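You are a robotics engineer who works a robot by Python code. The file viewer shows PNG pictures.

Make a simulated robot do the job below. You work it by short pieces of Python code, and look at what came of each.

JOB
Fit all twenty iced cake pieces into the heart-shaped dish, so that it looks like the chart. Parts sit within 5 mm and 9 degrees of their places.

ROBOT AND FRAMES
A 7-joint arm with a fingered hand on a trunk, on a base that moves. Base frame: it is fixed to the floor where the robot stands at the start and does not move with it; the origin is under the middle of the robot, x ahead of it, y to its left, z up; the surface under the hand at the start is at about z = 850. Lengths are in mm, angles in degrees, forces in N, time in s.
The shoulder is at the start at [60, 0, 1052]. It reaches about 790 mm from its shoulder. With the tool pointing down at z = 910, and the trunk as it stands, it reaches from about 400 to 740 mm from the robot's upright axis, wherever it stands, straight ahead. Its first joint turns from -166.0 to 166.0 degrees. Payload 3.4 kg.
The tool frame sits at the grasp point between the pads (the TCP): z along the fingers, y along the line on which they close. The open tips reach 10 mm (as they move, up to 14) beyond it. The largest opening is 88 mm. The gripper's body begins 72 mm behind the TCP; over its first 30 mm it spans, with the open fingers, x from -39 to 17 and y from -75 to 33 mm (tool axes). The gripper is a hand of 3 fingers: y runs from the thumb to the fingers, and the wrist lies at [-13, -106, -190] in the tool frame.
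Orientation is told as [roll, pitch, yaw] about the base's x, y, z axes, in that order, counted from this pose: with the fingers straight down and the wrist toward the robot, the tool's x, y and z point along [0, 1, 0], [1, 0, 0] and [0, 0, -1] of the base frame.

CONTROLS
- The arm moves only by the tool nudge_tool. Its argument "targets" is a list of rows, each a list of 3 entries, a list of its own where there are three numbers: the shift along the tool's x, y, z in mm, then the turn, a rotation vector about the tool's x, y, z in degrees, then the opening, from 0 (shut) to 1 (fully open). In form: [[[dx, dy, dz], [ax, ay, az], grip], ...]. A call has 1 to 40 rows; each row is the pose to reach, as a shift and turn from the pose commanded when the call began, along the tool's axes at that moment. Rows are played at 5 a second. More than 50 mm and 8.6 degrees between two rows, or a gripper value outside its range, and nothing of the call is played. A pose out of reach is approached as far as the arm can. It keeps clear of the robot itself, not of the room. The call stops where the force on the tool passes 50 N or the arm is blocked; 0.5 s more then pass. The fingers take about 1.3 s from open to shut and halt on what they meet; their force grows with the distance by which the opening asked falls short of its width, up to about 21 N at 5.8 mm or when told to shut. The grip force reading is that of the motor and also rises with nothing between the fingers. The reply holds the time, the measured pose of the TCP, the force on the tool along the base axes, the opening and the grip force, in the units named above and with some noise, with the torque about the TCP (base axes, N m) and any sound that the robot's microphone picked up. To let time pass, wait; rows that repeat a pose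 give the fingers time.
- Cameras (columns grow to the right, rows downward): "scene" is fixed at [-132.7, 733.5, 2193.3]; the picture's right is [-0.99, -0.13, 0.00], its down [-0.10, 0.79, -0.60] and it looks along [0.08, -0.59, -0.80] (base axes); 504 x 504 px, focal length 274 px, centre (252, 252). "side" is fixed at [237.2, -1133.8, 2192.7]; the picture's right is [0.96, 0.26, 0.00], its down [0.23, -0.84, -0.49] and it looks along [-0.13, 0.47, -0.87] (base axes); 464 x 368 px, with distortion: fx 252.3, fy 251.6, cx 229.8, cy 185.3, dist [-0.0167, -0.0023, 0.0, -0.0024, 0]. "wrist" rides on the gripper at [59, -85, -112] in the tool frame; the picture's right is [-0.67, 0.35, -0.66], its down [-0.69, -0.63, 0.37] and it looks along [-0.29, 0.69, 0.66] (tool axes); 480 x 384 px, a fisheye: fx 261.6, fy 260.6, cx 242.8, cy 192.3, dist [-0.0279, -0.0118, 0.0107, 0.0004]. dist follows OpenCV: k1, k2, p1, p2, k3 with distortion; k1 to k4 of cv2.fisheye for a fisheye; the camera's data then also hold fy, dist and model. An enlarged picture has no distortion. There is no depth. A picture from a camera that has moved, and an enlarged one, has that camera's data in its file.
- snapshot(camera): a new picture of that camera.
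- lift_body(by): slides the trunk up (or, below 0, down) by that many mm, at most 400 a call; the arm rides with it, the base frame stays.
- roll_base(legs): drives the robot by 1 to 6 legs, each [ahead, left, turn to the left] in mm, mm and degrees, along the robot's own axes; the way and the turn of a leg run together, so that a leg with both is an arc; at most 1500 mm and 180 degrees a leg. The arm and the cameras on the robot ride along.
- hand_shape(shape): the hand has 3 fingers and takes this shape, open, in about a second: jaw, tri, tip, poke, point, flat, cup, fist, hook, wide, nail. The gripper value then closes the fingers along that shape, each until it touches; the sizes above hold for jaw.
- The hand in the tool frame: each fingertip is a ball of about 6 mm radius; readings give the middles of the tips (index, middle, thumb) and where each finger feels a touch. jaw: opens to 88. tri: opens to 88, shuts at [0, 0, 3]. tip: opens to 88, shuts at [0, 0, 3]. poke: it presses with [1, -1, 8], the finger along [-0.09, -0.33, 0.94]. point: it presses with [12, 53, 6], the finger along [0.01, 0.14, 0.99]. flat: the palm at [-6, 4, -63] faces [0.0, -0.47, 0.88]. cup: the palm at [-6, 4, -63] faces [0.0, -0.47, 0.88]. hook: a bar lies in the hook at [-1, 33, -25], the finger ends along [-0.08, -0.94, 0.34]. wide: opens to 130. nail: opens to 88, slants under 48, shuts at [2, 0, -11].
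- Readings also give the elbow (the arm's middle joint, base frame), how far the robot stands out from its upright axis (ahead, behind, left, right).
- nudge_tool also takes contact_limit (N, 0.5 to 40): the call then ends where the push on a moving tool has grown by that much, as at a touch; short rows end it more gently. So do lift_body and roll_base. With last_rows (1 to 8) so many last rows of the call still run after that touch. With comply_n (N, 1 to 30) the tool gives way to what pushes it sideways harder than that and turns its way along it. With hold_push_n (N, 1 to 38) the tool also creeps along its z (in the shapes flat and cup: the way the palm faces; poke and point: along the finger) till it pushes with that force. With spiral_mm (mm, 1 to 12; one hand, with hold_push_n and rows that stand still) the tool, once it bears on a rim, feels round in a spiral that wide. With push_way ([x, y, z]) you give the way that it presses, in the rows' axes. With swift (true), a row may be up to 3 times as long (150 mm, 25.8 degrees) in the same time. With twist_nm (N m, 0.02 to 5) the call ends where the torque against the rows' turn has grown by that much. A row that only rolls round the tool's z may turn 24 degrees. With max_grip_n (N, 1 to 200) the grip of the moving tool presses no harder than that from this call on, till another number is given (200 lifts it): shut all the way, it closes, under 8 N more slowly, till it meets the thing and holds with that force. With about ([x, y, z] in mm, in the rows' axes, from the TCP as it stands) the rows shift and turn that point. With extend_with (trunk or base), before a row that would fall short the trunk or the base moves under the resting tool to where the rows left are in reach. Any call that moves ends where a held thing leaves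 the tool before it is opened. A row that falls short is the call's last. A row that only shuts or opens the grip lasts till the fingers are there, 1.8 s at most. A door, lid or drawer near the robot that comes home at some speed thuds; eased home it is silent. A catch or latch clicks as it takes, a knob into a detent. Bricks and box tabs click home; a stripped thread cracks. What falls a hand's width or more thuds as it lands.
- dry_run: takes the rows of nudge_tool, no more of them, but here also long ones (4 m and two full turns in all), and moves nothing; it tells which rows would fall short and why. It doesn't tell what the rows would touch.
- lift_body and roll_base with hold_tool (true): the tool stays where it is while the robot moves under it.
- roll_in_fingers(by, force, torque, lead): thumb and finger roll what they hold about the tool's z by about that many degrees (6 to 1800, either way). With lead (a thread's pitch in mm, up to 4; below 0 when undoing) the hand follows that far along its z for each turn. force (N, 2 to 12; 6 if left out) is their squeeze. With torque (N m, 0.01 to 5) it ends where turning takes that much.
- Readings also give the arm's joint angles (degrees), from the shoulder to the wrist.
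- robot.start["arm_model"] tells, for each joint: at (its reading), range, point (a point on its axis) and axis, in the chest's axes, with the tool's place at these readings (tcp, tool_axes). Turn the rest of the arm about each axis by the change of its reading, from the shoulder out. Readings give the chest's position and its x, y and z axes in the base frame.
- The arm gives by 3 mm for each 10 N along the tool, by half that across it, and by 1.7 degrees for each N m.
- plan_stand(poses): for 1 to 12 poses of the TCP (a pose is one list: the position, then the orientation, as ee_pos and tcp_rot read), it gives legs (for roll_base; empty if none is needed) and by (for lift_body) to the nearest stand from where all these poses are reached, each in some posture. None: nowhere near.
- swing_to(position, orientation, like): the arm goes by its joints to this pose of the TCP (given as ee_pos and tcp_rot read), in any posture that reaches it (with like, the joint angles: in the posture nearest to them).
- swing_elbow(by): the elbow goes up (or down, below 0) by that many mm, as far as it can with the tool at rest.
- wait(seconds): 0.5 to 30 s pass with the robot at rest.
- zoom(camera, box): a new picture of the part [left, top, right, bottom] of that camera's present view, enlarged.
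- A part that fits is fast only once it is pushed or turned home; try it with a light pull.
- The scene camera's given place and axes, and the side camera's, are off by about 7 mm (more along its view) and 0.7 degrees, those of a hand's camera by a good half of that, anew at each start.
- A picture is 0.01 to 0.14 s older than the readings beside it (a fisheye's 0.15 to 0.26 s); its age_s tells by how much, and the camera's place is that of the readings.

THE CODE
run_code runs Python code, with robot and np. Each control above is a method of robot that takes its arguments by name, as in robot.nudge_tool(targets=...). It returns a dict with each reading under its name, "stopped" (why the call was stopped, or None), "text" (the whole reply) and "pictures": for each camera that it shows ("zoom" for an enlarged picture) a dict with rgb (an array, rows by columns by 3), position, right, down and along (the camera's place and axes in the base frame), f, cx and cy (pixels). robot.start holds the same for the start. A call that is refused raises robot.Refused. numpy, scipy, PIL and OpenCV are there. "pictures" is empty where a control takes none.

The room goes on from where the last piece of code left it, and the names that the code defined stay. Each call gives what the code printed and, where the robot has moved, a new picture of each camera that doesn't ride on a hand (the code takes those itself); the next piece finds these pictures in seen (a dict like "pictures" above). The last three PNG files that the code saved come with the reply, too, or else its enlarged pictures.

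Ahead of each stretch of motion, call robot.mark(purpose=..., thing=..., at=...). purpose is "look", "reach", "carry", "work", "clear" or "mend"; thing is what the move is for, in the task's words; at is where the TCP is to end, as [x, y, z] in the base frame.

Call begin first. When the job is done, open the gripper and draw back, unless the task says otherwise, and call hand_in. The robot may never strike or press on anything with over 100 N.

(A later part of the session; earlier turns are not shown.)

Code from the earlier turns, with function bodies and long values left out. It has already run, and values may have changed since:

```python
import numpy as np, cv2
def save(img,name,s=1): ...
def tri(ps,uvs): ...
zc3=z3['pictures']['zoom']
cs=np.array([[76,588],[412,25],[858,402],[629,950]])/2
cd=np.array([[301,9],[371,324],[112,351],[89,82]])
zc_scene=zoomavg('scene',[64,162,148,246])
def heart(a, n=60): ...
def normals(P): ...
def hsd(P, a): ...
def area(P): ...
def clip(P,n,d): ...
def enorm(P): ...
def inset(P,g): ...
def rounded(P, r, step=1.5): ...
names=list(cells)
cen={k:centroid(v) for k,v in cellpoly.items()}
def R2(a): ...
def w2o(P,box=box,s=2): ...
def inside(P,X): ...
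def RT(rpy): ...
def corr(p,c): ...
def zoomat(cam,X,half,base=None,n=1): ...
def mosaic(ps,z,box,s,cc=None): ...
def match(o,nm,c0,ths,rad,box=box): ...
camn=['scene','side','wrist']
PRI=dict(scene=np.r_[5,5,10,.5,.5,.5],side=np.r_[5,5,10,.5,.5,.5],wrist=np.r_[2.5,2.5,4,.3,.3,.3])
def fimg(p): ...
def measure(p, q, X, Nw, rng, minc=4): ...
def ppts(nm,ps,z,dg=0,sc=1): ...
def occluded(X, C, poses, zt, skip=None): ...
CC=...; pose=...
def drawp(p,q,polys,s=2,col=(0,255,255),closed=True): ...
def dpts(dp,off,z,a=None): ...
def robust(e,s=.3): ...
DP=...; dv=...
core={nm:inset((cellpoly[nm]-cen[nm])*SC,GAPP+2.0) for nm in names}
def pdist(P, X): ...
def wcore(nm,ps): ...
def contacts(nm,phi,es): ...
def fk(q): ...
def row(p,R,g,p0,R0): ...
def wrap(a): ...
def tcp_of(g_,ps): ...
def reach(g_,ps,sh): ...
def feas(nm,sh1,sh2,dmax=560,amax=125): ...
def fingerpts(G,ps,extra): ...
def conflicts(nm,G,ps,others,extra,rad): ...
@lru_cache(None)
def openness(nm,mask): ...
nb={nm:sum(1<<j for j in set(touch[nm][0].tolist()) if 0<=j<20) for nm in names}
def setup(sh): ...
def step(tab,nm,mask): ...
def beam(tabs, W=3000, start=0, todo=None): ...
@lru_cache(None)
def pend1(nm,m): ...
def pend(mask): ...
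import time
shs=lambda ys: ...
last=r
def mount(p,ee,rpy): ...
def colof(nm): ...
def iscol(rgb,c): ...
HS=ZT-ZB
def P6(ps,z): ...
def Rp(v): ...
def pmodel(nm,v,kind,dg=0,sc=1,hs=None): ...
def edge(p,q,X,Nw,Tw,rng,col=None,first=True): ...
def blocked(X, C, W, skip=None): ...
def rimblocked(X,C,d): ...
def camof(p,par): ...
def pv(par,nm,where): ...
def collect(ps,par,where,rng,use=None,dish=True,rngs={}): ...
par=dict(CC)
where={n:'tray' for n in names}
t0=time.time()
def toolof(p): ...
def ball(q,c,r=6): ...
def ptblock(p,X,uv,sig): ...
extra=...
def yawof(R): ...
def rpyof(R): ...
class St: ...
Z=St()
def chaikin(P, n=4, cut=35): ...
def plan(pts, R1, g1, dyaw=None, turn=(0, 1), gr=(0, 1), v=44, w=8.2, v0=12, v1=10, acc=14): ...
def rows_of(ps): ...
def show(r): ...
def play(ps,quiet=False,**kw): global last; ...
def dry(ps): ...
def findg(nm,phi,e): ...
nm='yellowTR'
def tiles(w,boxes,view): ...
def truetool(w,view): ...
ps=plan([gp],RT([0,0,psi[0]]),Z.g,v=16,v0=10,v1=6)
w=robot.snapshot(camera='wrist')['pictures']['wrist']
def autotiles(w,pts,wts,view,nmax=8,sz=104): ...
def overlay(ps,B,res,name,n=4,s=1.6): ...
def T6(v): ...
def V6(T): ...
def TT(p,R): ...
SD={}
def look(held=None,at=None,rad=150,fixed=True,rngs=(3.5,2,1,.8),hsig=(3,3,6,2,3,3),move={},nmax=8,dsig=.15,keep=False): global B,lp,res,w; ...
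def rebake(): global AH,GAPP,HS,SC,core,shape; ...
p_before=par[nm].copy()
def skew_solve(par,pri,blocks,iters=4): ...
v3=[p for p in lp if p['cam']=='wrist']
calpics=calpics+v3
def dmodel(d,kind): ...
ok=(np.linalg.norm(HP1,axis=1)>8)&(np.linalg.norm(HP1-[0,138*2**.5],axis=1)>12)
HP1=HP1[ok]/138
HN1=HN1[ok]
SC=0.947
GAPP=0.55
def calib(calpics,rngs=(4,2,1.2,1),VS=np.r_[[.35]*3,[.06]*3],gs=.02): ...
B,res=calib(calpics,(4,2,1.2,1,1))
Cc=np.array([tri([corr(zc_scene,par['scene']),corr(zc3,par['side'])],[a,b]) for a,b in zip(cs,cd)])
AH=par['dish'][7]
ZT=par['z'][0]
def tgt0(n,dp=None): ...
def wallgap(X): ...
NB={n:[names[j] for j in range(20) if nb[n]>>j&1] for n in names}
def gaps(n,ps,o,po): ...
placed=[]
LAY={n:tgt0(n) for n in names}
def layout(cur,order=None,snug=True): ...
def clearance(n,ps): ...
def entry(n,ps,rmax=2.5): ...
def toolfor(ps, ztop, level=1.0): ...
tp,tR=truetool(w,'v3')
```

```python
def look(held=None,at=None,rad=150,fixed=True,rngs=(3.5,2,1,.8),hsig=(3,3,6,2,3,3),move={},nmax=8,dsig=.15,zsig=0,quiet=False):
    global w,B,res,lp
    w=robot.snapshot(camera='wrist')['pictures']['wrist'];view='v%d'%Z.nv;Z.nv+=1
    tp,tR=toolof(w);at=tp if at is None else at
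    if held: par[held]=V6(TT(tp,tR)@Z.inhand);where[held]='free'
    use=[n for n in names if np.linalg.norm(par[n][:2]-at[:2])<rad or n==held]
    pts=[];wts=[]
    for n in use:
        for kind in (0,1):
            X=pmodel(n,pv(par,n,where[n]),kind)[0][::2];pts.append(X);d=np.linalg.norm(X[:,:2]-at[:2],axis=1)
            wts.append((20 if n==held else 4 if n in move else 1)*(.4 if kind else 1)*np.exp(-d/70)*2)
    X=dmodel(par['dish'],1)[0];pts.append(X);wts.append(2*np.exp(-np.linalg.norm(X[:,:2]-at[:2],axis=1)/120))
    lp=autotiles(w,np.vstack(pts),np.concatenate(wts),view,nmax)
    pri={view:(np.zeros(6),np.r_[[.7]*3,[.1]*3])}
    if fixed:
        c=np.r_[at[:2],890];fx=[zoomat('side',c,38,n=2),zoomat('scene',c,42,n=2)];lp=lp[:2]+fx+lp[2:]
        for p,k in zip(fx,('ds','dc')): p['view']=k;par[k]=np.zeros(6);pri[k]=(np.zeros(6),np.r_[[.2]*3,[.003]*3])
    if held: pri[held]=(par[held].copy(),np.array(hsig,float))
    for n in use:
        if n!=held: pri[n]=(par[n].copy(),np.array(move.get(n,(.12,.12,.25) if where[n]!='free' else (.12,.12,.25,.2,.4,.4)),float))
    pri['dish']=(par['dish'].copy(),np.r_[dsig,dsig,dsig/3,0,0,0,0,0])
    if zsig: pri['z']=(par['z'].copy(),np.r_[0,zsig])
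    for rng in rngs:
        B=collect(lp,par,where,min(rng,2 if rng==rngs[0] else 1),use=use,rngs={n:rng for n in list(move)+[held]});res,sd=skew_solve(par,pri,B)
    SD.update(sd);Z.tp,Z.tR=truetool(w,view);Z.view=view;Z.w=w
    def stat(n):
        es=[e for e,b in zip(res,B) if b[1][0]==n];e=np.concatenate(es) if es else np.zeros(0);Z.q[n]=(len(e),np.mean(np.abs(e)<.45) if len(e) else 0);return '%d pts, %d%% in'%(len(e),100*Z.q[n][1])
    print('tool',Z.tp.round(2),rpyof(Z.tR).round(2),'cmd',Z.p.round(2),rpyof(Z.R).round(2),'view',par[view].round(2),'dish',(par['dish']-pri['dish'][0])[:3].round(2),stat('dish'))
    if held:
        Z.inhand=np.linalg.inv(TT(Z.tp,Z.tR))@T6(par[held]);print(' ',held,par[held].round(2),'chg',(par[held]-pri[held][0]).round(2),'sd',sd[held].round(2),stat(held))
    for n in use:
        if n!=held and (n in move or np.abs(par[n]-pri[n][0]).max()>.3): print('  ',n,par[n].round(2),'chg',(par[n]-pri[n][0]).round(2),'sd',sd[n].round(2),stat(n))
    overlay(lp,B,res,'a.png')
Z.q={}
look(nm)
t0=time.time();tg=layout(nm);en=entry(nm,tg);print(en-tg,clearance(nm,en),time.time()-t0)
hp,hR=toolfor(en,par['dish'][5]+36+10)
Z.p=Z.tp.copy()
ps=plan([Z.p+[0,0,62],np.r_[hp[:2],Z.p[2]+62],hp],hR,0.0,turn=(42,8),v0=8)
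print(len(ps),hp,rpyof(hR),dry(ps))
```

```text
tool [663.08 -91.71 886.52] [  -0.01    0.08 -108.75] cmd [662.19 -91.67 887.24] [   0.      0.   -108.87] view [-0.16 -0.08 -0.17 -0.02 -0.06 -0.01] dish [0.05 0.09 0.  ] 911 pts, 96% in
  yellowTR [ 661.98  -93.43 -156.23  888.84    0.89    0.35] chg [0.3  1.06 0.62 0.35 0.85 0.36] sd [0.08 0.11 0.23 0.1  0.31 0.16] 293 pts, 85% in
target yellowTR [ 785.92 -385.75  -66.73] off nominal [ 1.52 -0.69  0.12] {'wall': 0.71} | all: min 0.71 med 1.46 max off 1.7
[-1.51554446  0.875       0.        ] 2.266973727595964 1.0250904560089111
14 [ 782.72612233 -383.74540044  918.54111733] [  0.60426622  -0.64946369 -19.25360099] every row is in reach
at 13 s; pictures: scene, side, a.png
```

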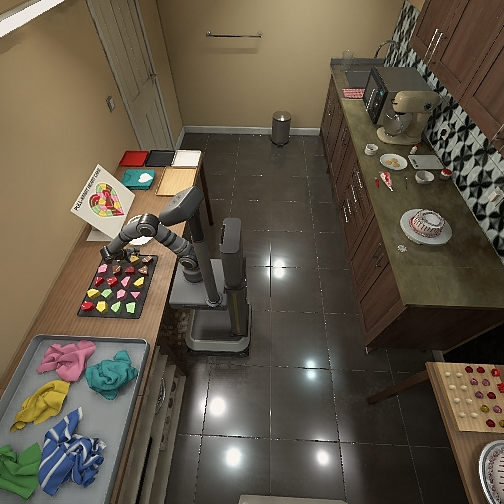

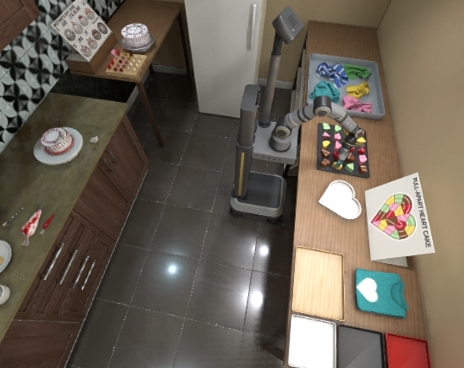

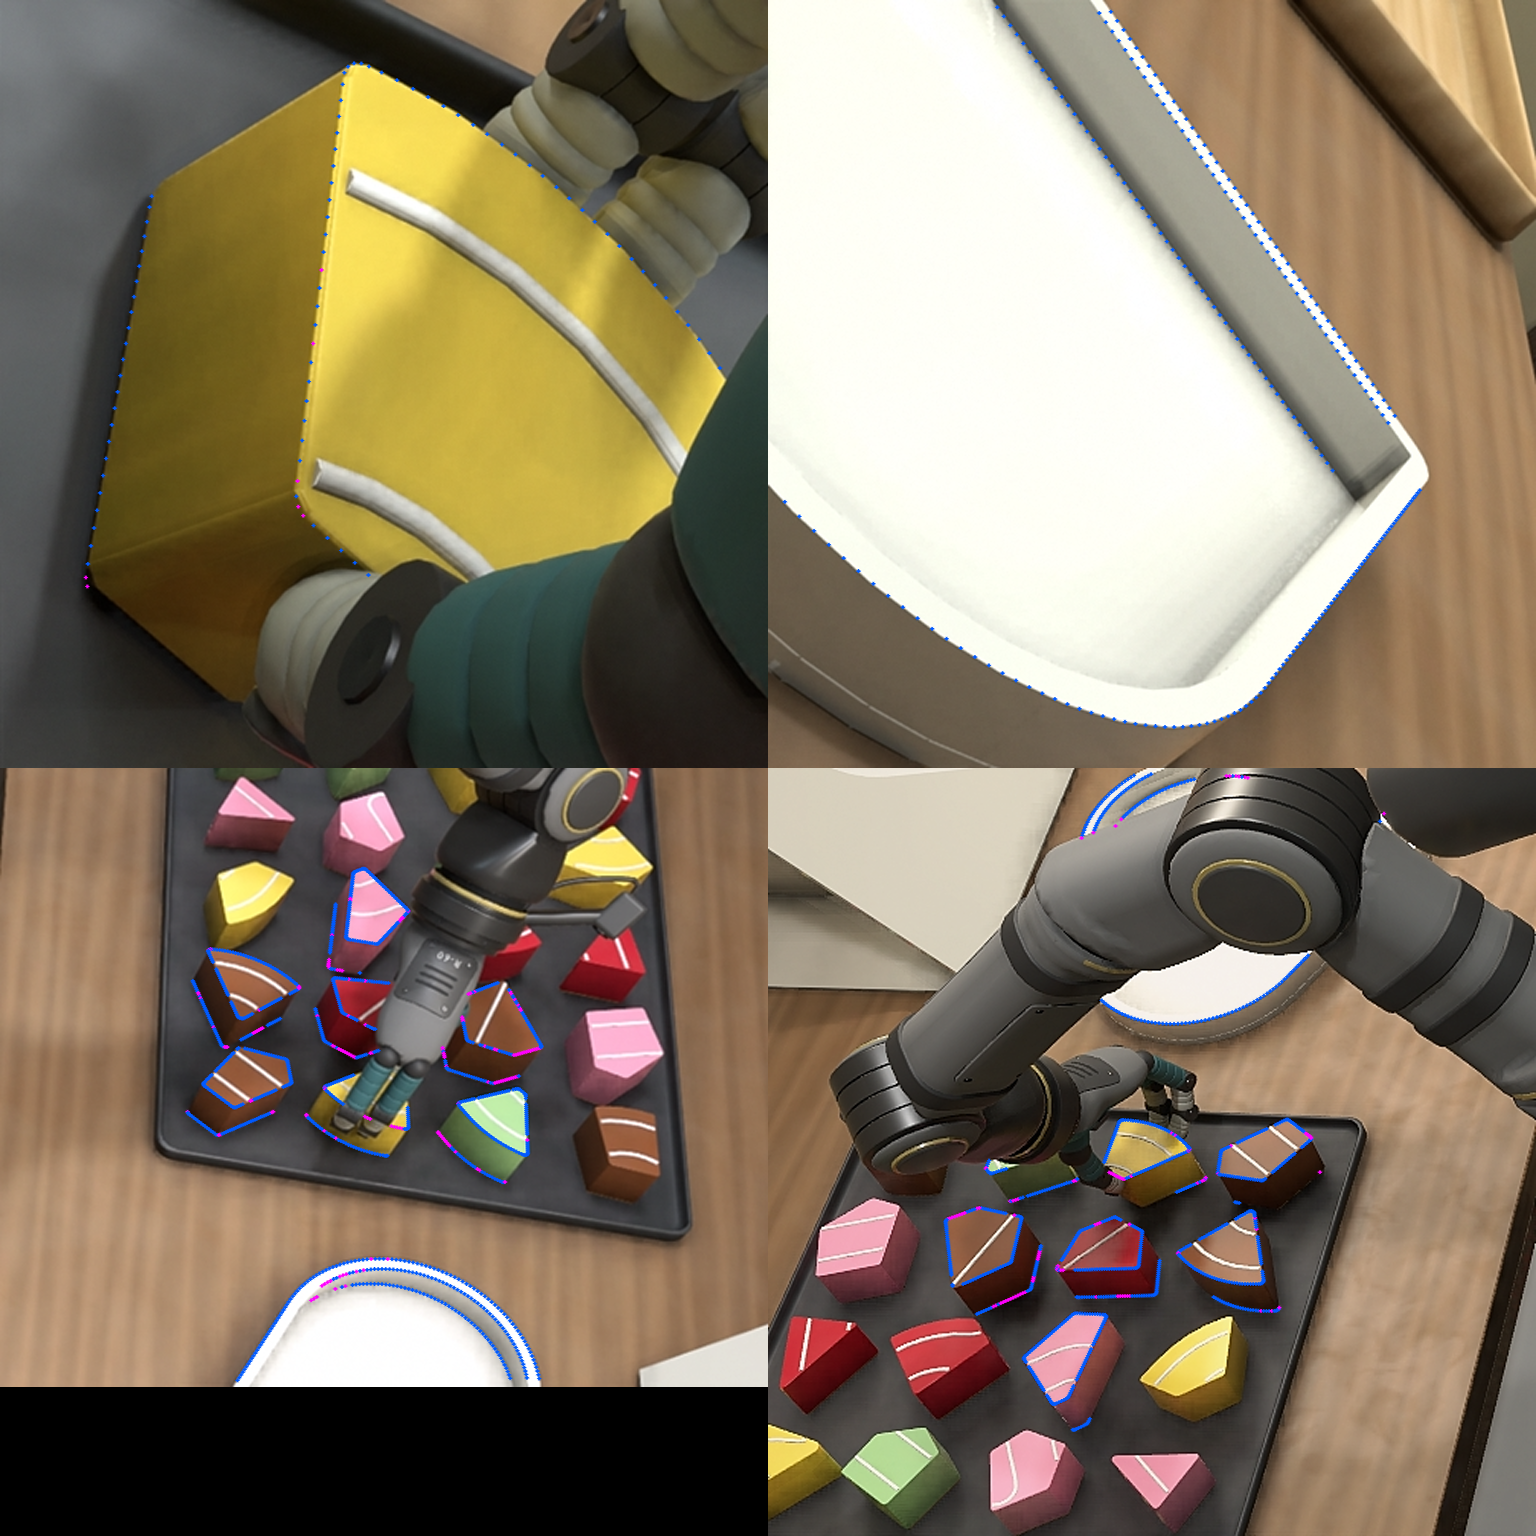

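```python
Z.R=Z.tR.copy();hR=RT([0,0,yawof(hR)])
ps=plan([Z.p+[0,0,62],np.r_[hp[:2],Z.p[2]+62],hp],hR,0.0,turn=(42,8),v0=8)
robot.mark(purpose='carry',thing='yellow cake piece (upper right lobe)',at=hp.round().tolist())
r=play(ps)
look(nm)
save(w['rgb'],'b.png',2);save(zoomat('side',hp-[0,0,15],20,n=3)['rgb'],'c.png',2)
```

```text
{'time': 16.7, 'stopped': None, 'ee_pos': [778.0, -384.1, 919.3], 'tcp_rot': [-0.3, 0.0, -19.5], 'wrist_force': [0.6, 0.1, 0.1], 'opening': 37.2, 'finger_force': 5.9, 'fingertips': [[5.4, 23.3, 2.7], [-8.5, 23.9, 2.5], [-0.3, -25.8, 2.7]], 'joint angles': [67.1, 54.4, 42.1, 66.7, -33.1, 34.1, -3.7]} ['touch: [[5.3, 18.8, 2.0], [-9.3, 19.6, 2.9], [0.8, -22.1, 3.5]]', "joints allow a turn about the tool's z of: [80.0, -40.0]", 'trunk travel left (down, up): [-525.0, 65.0]']
tool [ 778.78 -385.17  919.14] [ -0.46  -0.12 -19.49] cmd [ 782.73 -383.75  918.54] [  0.     0.   -19.25] view [ 0.88  0.39  0.08  0.02 -0.2  -0.  ] dish [-0.01  0.05  0.02] 995 pts, 94% in
  yellowTR [ 780.89 -386.53  -66.51  920.59    0.34    0.53] chg [ 0.25 -1.53  0.38 -0.16  1.   -0.4 ] sd [0.18 0.17 0.27 0.17 0.19 0.31] 335 pts, 62% in
at 17 s; pictures: scene, side, a.png, b.png, c.png
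```

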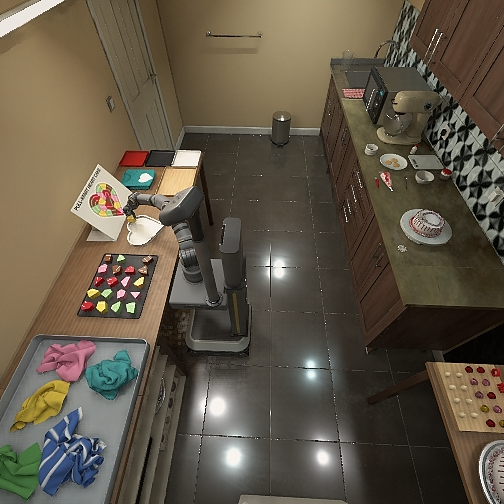

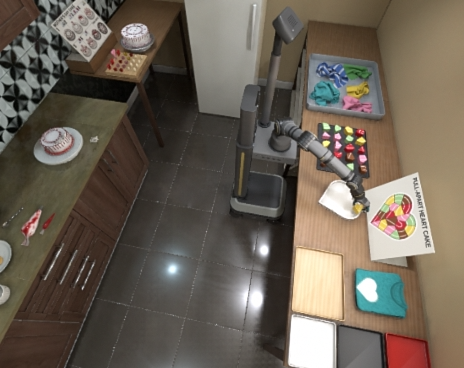

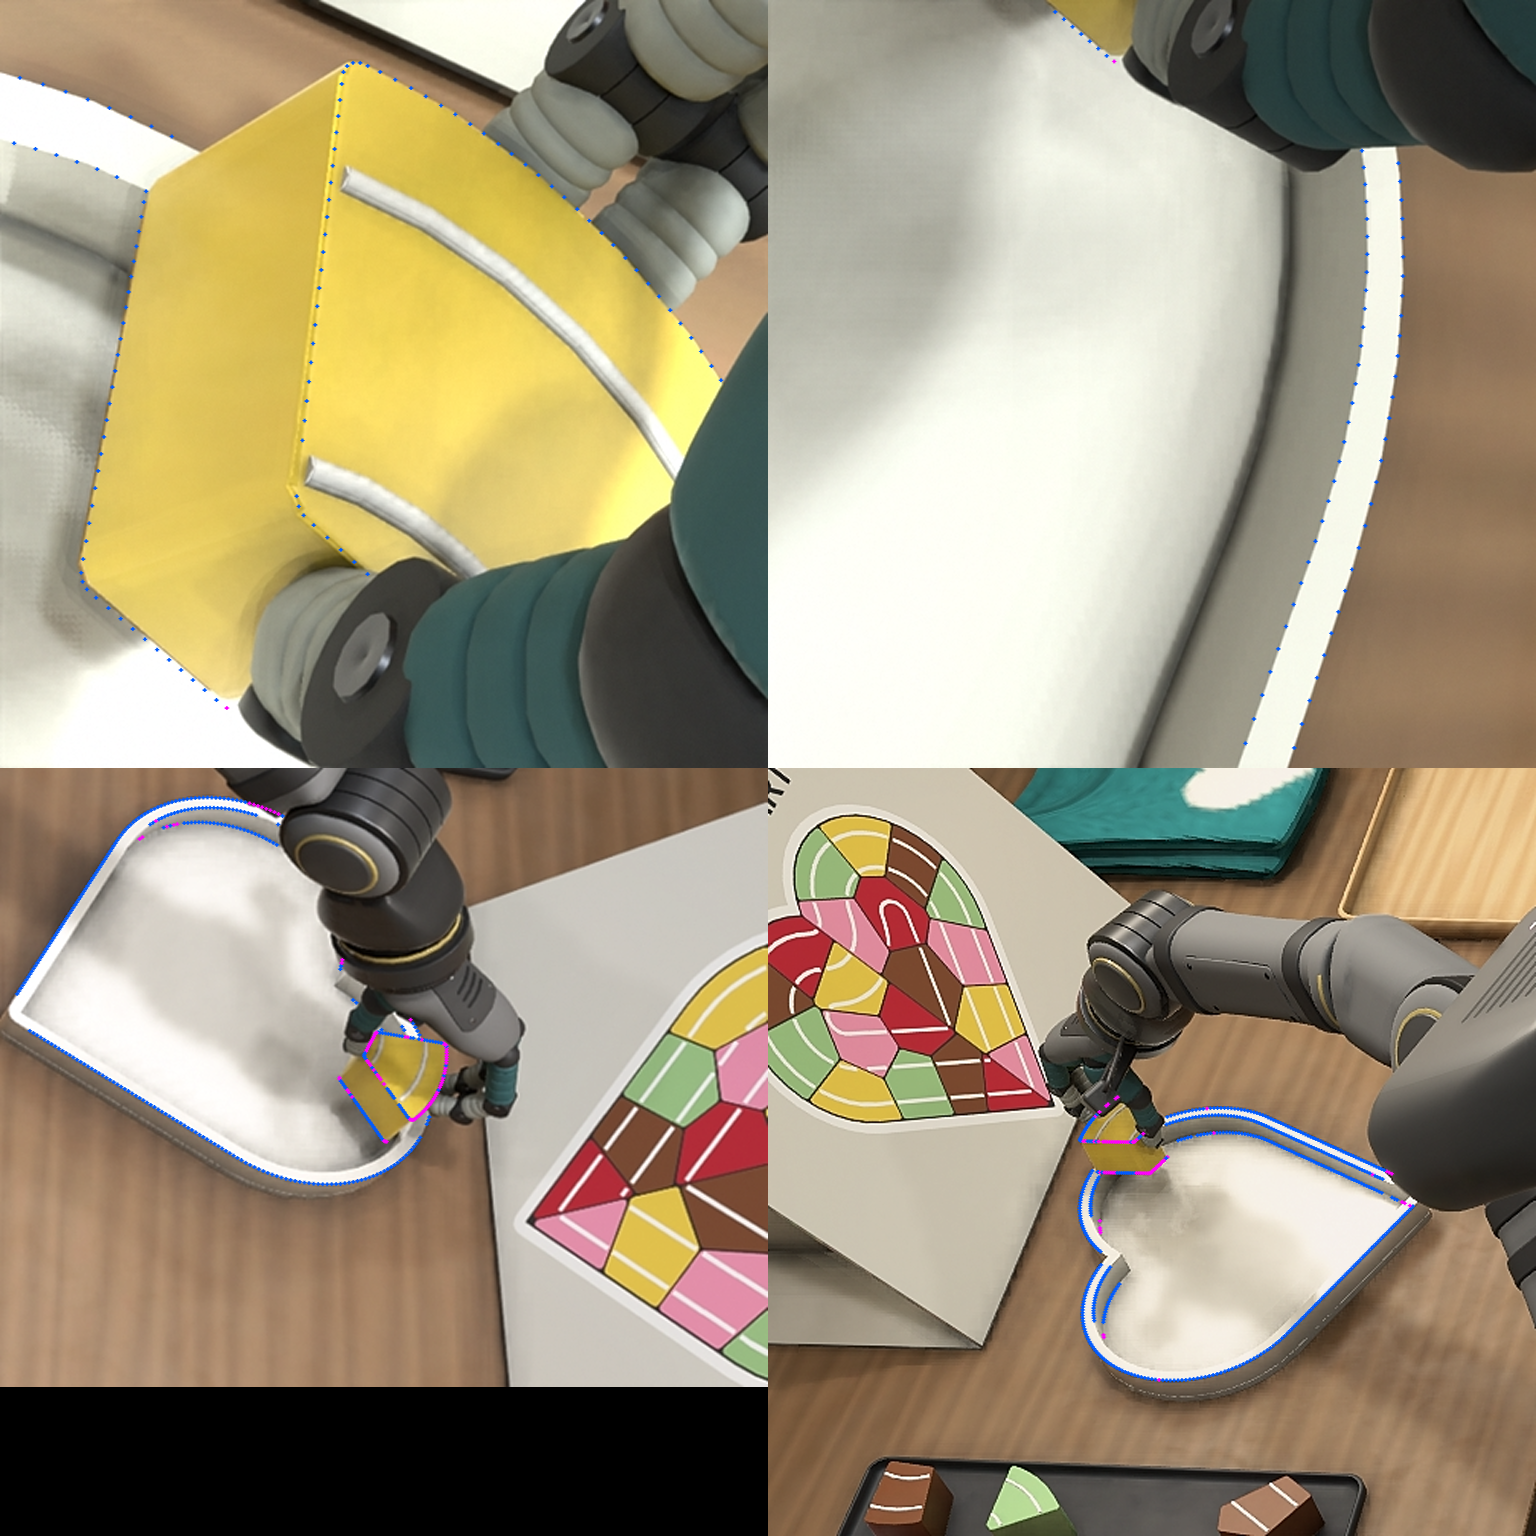

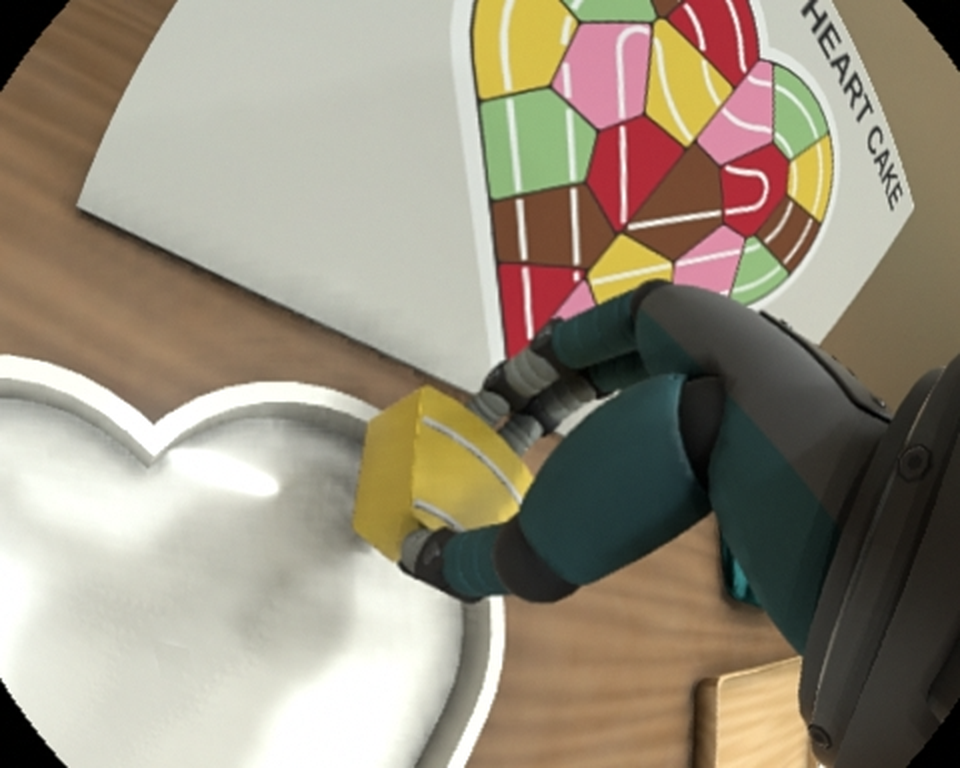

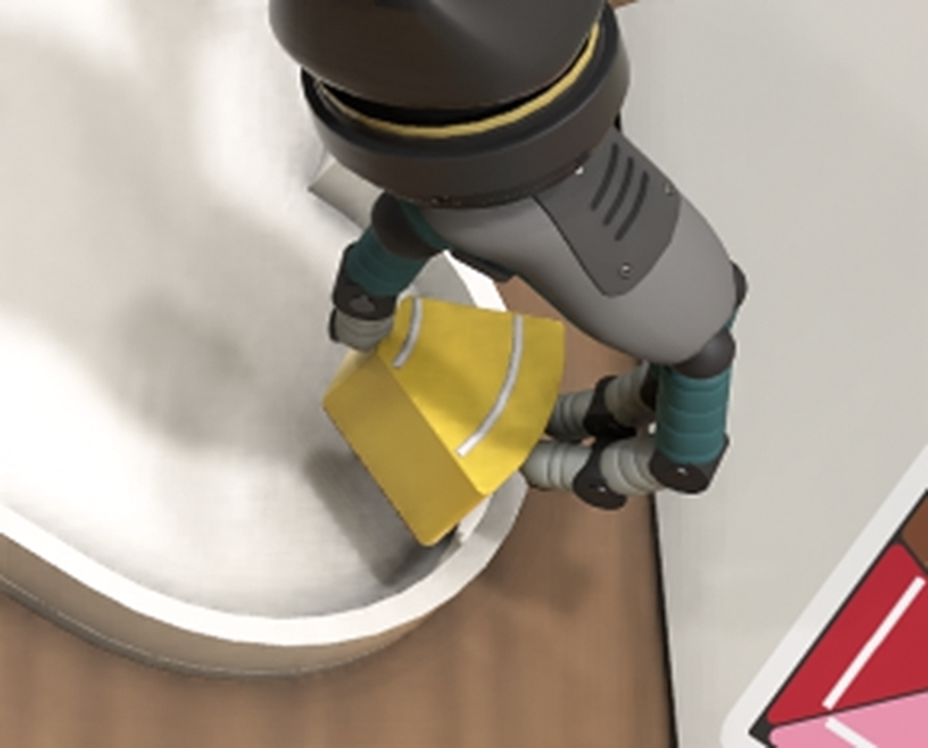

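```python
print(w['position'],w['age_s'])
look(nm)
print(w['position'],w['age_s'],[p['age_s'] for p in lp])
d=robot.dry_run(targets=[[[0,0,0],[0,0,0],0]]);print(d['text']);print(Z.tp+np.array(last['fingertips'])@Z.tR.T)
for c in ('wrist','side','scene'):
    for kind in (0,1):
        es=[e for e,b in zip(res,B) if b[1]==(nm,kind) and b[0]['cam']==c]
        if es: print(c,kind,np.concatenate(es)[::3].round(1))
```

```text
[ 718.6 -299.4 1030.1] 0.23
tool [ 778.81 -385.17  919.04] [ -0.45  -0.11 -19.48] cmd [ 782.73 -383.75  918.54] [  0.     0.   -19.25] view [ 0.86  0.41  0.16  0.02 -0.19  0.  ] dish [-0.01  0.03  0.  ] 1001 pts, 94% in
  yellowTR [ 780.75 -386.39  -66.78  920.77    0.26    0.94] chg [-0.31 -1.14 -0.35  0.9  -0.25  0.33] sd [0.19 0.17 0.28 0.18 0.19 0.32] 332 pts, 59% in
[ 718.6 -299.4 1030.1] 0.23 [0.23, 0.23, 0.036, 0.033, 0.23, 0.23]
every row is in reach
fingertips at the last pose, as now bent (base frame): [[804.0, -386.0, 916.0], [800.0, -400.0, 916.0], [756.0, -375.0, 916.0]]
[[ 802.57130682 -387.8767022   916.34675087]
 [ 798.50111083 -401.1788377   916.65771034]
 [ 754.38164545 -376.87424015  916.2981107 ]]
wrist 0 [ 0.1 -0.1  0.1 -0.  -0.   0.   0.1 -0.   0.   0.  -0.1  0.  -0.1  0.1  0.1  0.   0.   0.   0.2  0.1  0.3]
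wrist 1 [ 0.2  0.2  0.   0.1  0.1 -0.  -0.  -0.1  0.3  0.6  0.6  0.4  0.4]
side 0 [ 0.1 -0.7 -0.6 -0.6  2.5 -0.1  0.   0.1  0.2  0.3  1.3  0.6  0.7  0.6  0.8  0.6  0.5  0.4  0.4  0.4  0.6  0.6 -1.3 -0.1 -0.2  0.  -0.  -1.6  0.1  0.3  0.5  0.8 -0.7
  0.8  1. ]
side 1 [ 1.2 -0.3 -0.4  0.6  0.4  0.3  0.4  0.5  0.4  0.2  0.5]
scene 0 [ 1.7  2.4  0.3 -0.1  0.2  0.   0.3  0.2  1.9  0.1 -0.9 -0.9 -0.6 -0.6 -0.6 -0.5  2.2 -0.4  2.6]
scene 1 [ 1.   0.  -0.5 -0.5 -0.5 -0.4 -0.3 -1.2 -1.2 -1.2 -1.  -0.9 -1.  -1. ]
at 17 s; pictures: scene, side, a.png
```

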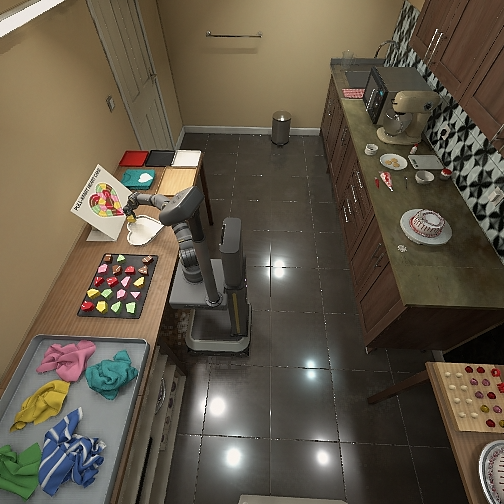

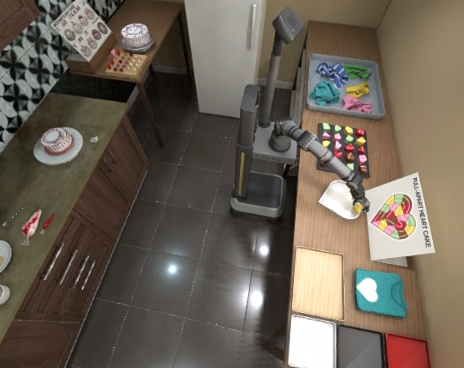

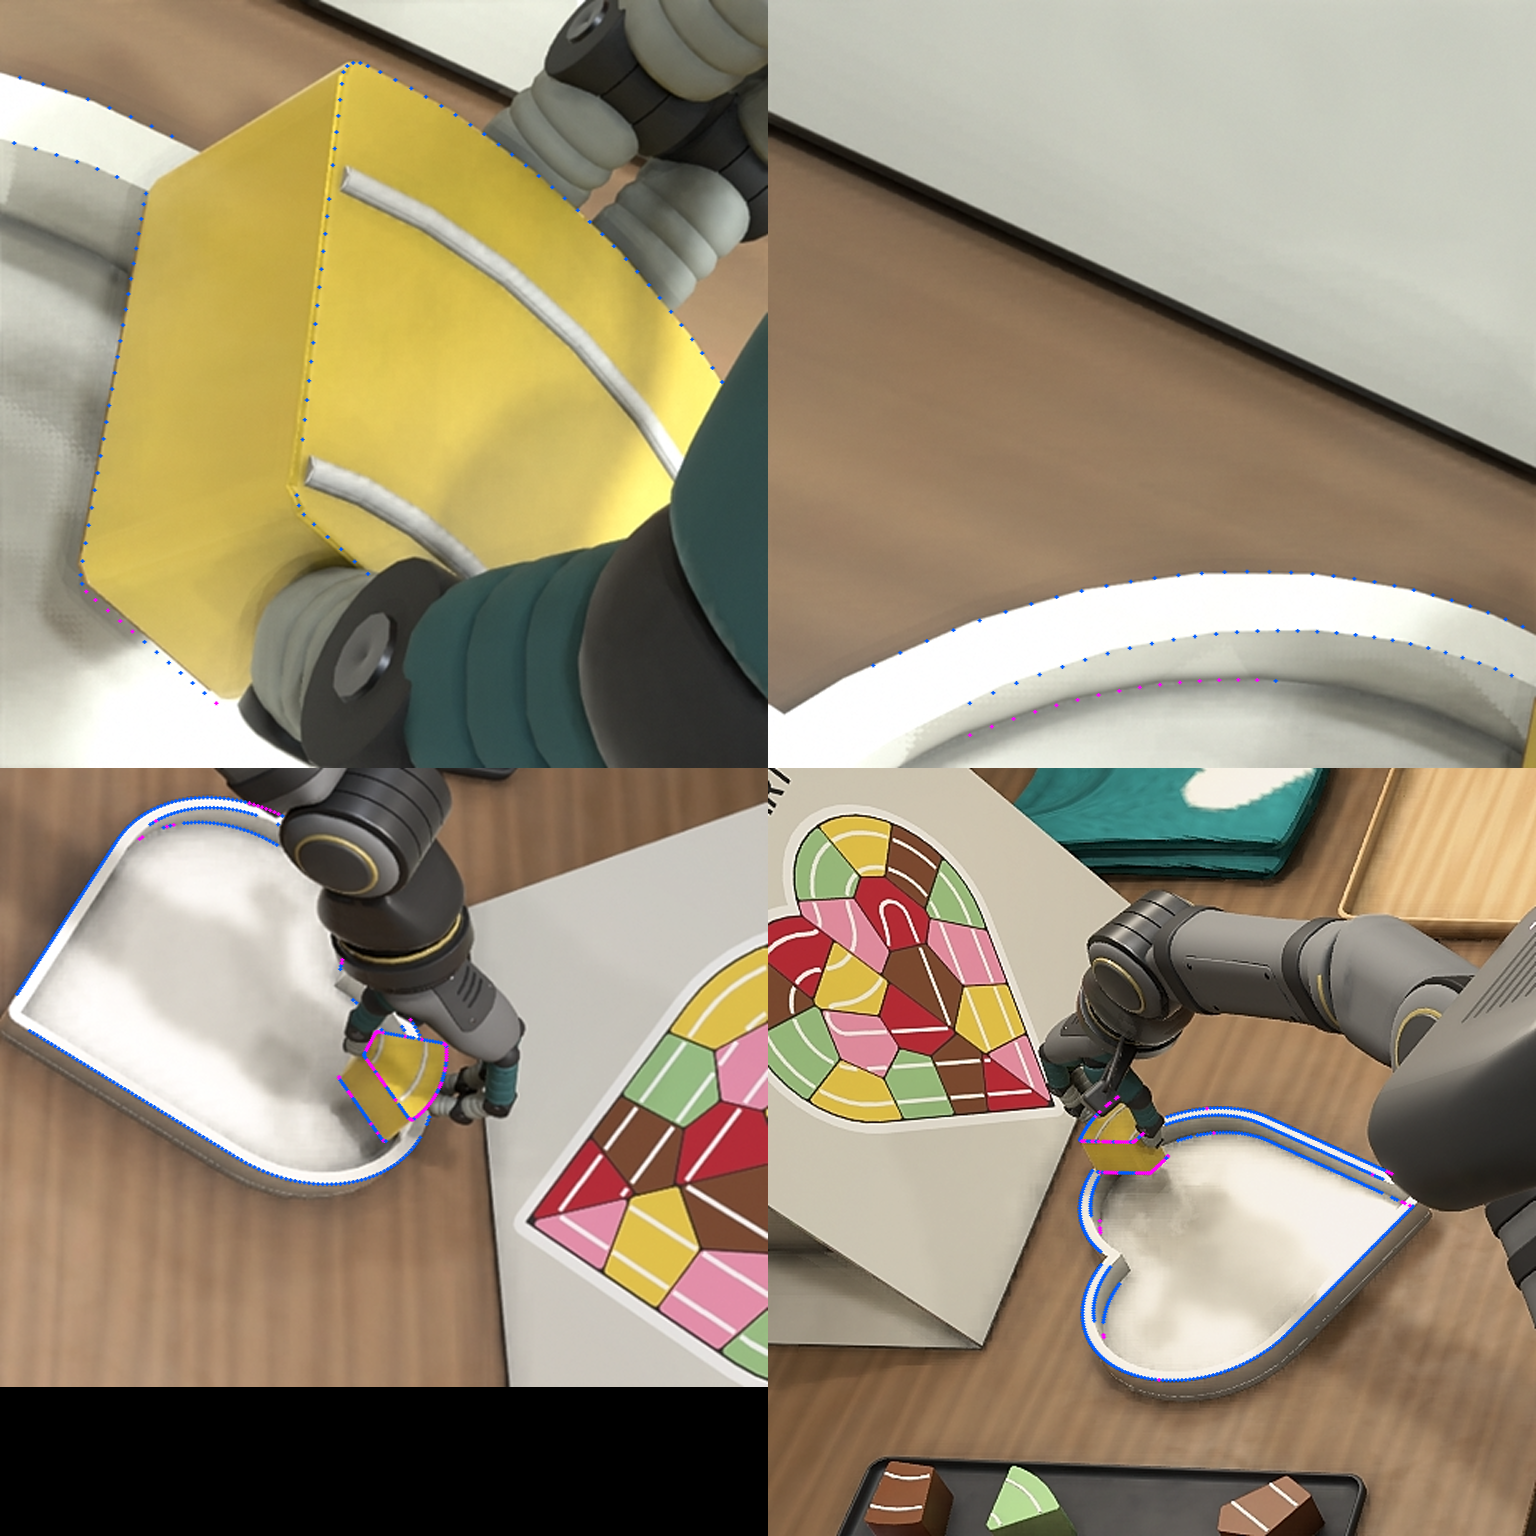

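```python
r=robot.wait(seconds=0.5);show(r)
look(nm)
print(w['position'],w['age_s'],[p['age_s'] for p in lp])
def resid(nm):
  for c in ('wrist','side','scene'):
    for kind in (0,1):
        es=[e for e,b in zip(res,B) if b[1]==(nm,kind) and b[0]['cam']==c]
        if es: print(c,kind,np.concatenate(es)[::3].round(1))
resid(nm)
```

```text
{'time': 17.2, 'stopped': None, 'ee_pos': [777.9, -384.0, 919.2], 'tcp_rot': [-0.3, 0.0, -19.5], 'wrist_force': [-0.5, -0.1, 0.0], 'opening': 37.2, 'finger_force': 5.6, 'fingertips': [[5.4, 23.3, 2.7], [-8.5, 23.9, 2.5], [-0.3, -25.8, 2.7]], 'joint angles': [67.1, 54.4, 42.1, 66.8, -33.1, 34.1, -3.7]} ['mean force: [-0.23, 0.07, -0.04]', 'touch: [[5.1, 19.7, 3.1], [-9.2, 19.5, 3.4], [-0.7, -21.6, 2.3]]', 'trunk travel left (down, up): [-525.0, 65.0]']
tool [ 778.64 -384.69  918.53] [ -0.38  -0.08 -19.48] cmd [ 782.73 -383.75  918.54] [  0.     0.   -19.25] view [ 0.56  0.51  0.26 -0.   -0.13 -0.05] dish [-0.    0.02 -0.01] 1000 pts, 93% in
  yellowTR [ 780.57 -385.9   -66.95  920.32    0.29    1.05] chg [-0.2  -0.99 -0.25  0.28 -0.12  0.02] sd [0.18 0.17 0.26 0.17 0.18 0.31] 332 pts, 63% in
[ 718.5 -299.2 1030. ] 0.242 [0.242, 0.242, 0.047, 0.044, 0.242, 0.242]
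wrist 0 [ 0.1 -0.1  0.1 -0.  -0.   0.1  0.1 -0.   0.   0.1 -0.  -0.  -0.1  0.1  0.   0.  -0.   0.   0.2  0.1  0.3]
wrist 1 [ 0.2  0.1  0.   0.1  0.  -0.  -0.1 -0.1  0.3  0.5  0.6  0.4  0.4]
side 0 [ 0.4  1.1 -0.3 -0.4 -0.3 -0.   0.1  0.1  0.2  0.5  1.1  0.3  0.5  0.3  0.6  0.5  0.3  0.3  0.2  0.5  0.3  0.4 -1.4 -0.  -0.   0.7  0.1  0.2  0.2  0.2  0.8  0.8 -0.4
  1.2  0.6]
side 1 [ 1.3 -0.1 -0.4  0.4  0.3  0.5  0.4  0.4  0.6  0.6  0.5]
scene 0 [ 1.5  2.   2.6 -0.2  0.  -0.4 -0.1  0.1  1.3  0.6  1.8  3.  -0.3 -1.1  0.  -0.9  2.2 -0.3  2.4]
scene 1 [ 0.7  0.8  0.1  0.1 -0.8  0.2  0.3 -0.5 -1.5 -1.4 -0.6 -0.7 -0.8 -0.3]
at 17 s; pictures: scene, side, a.png
```

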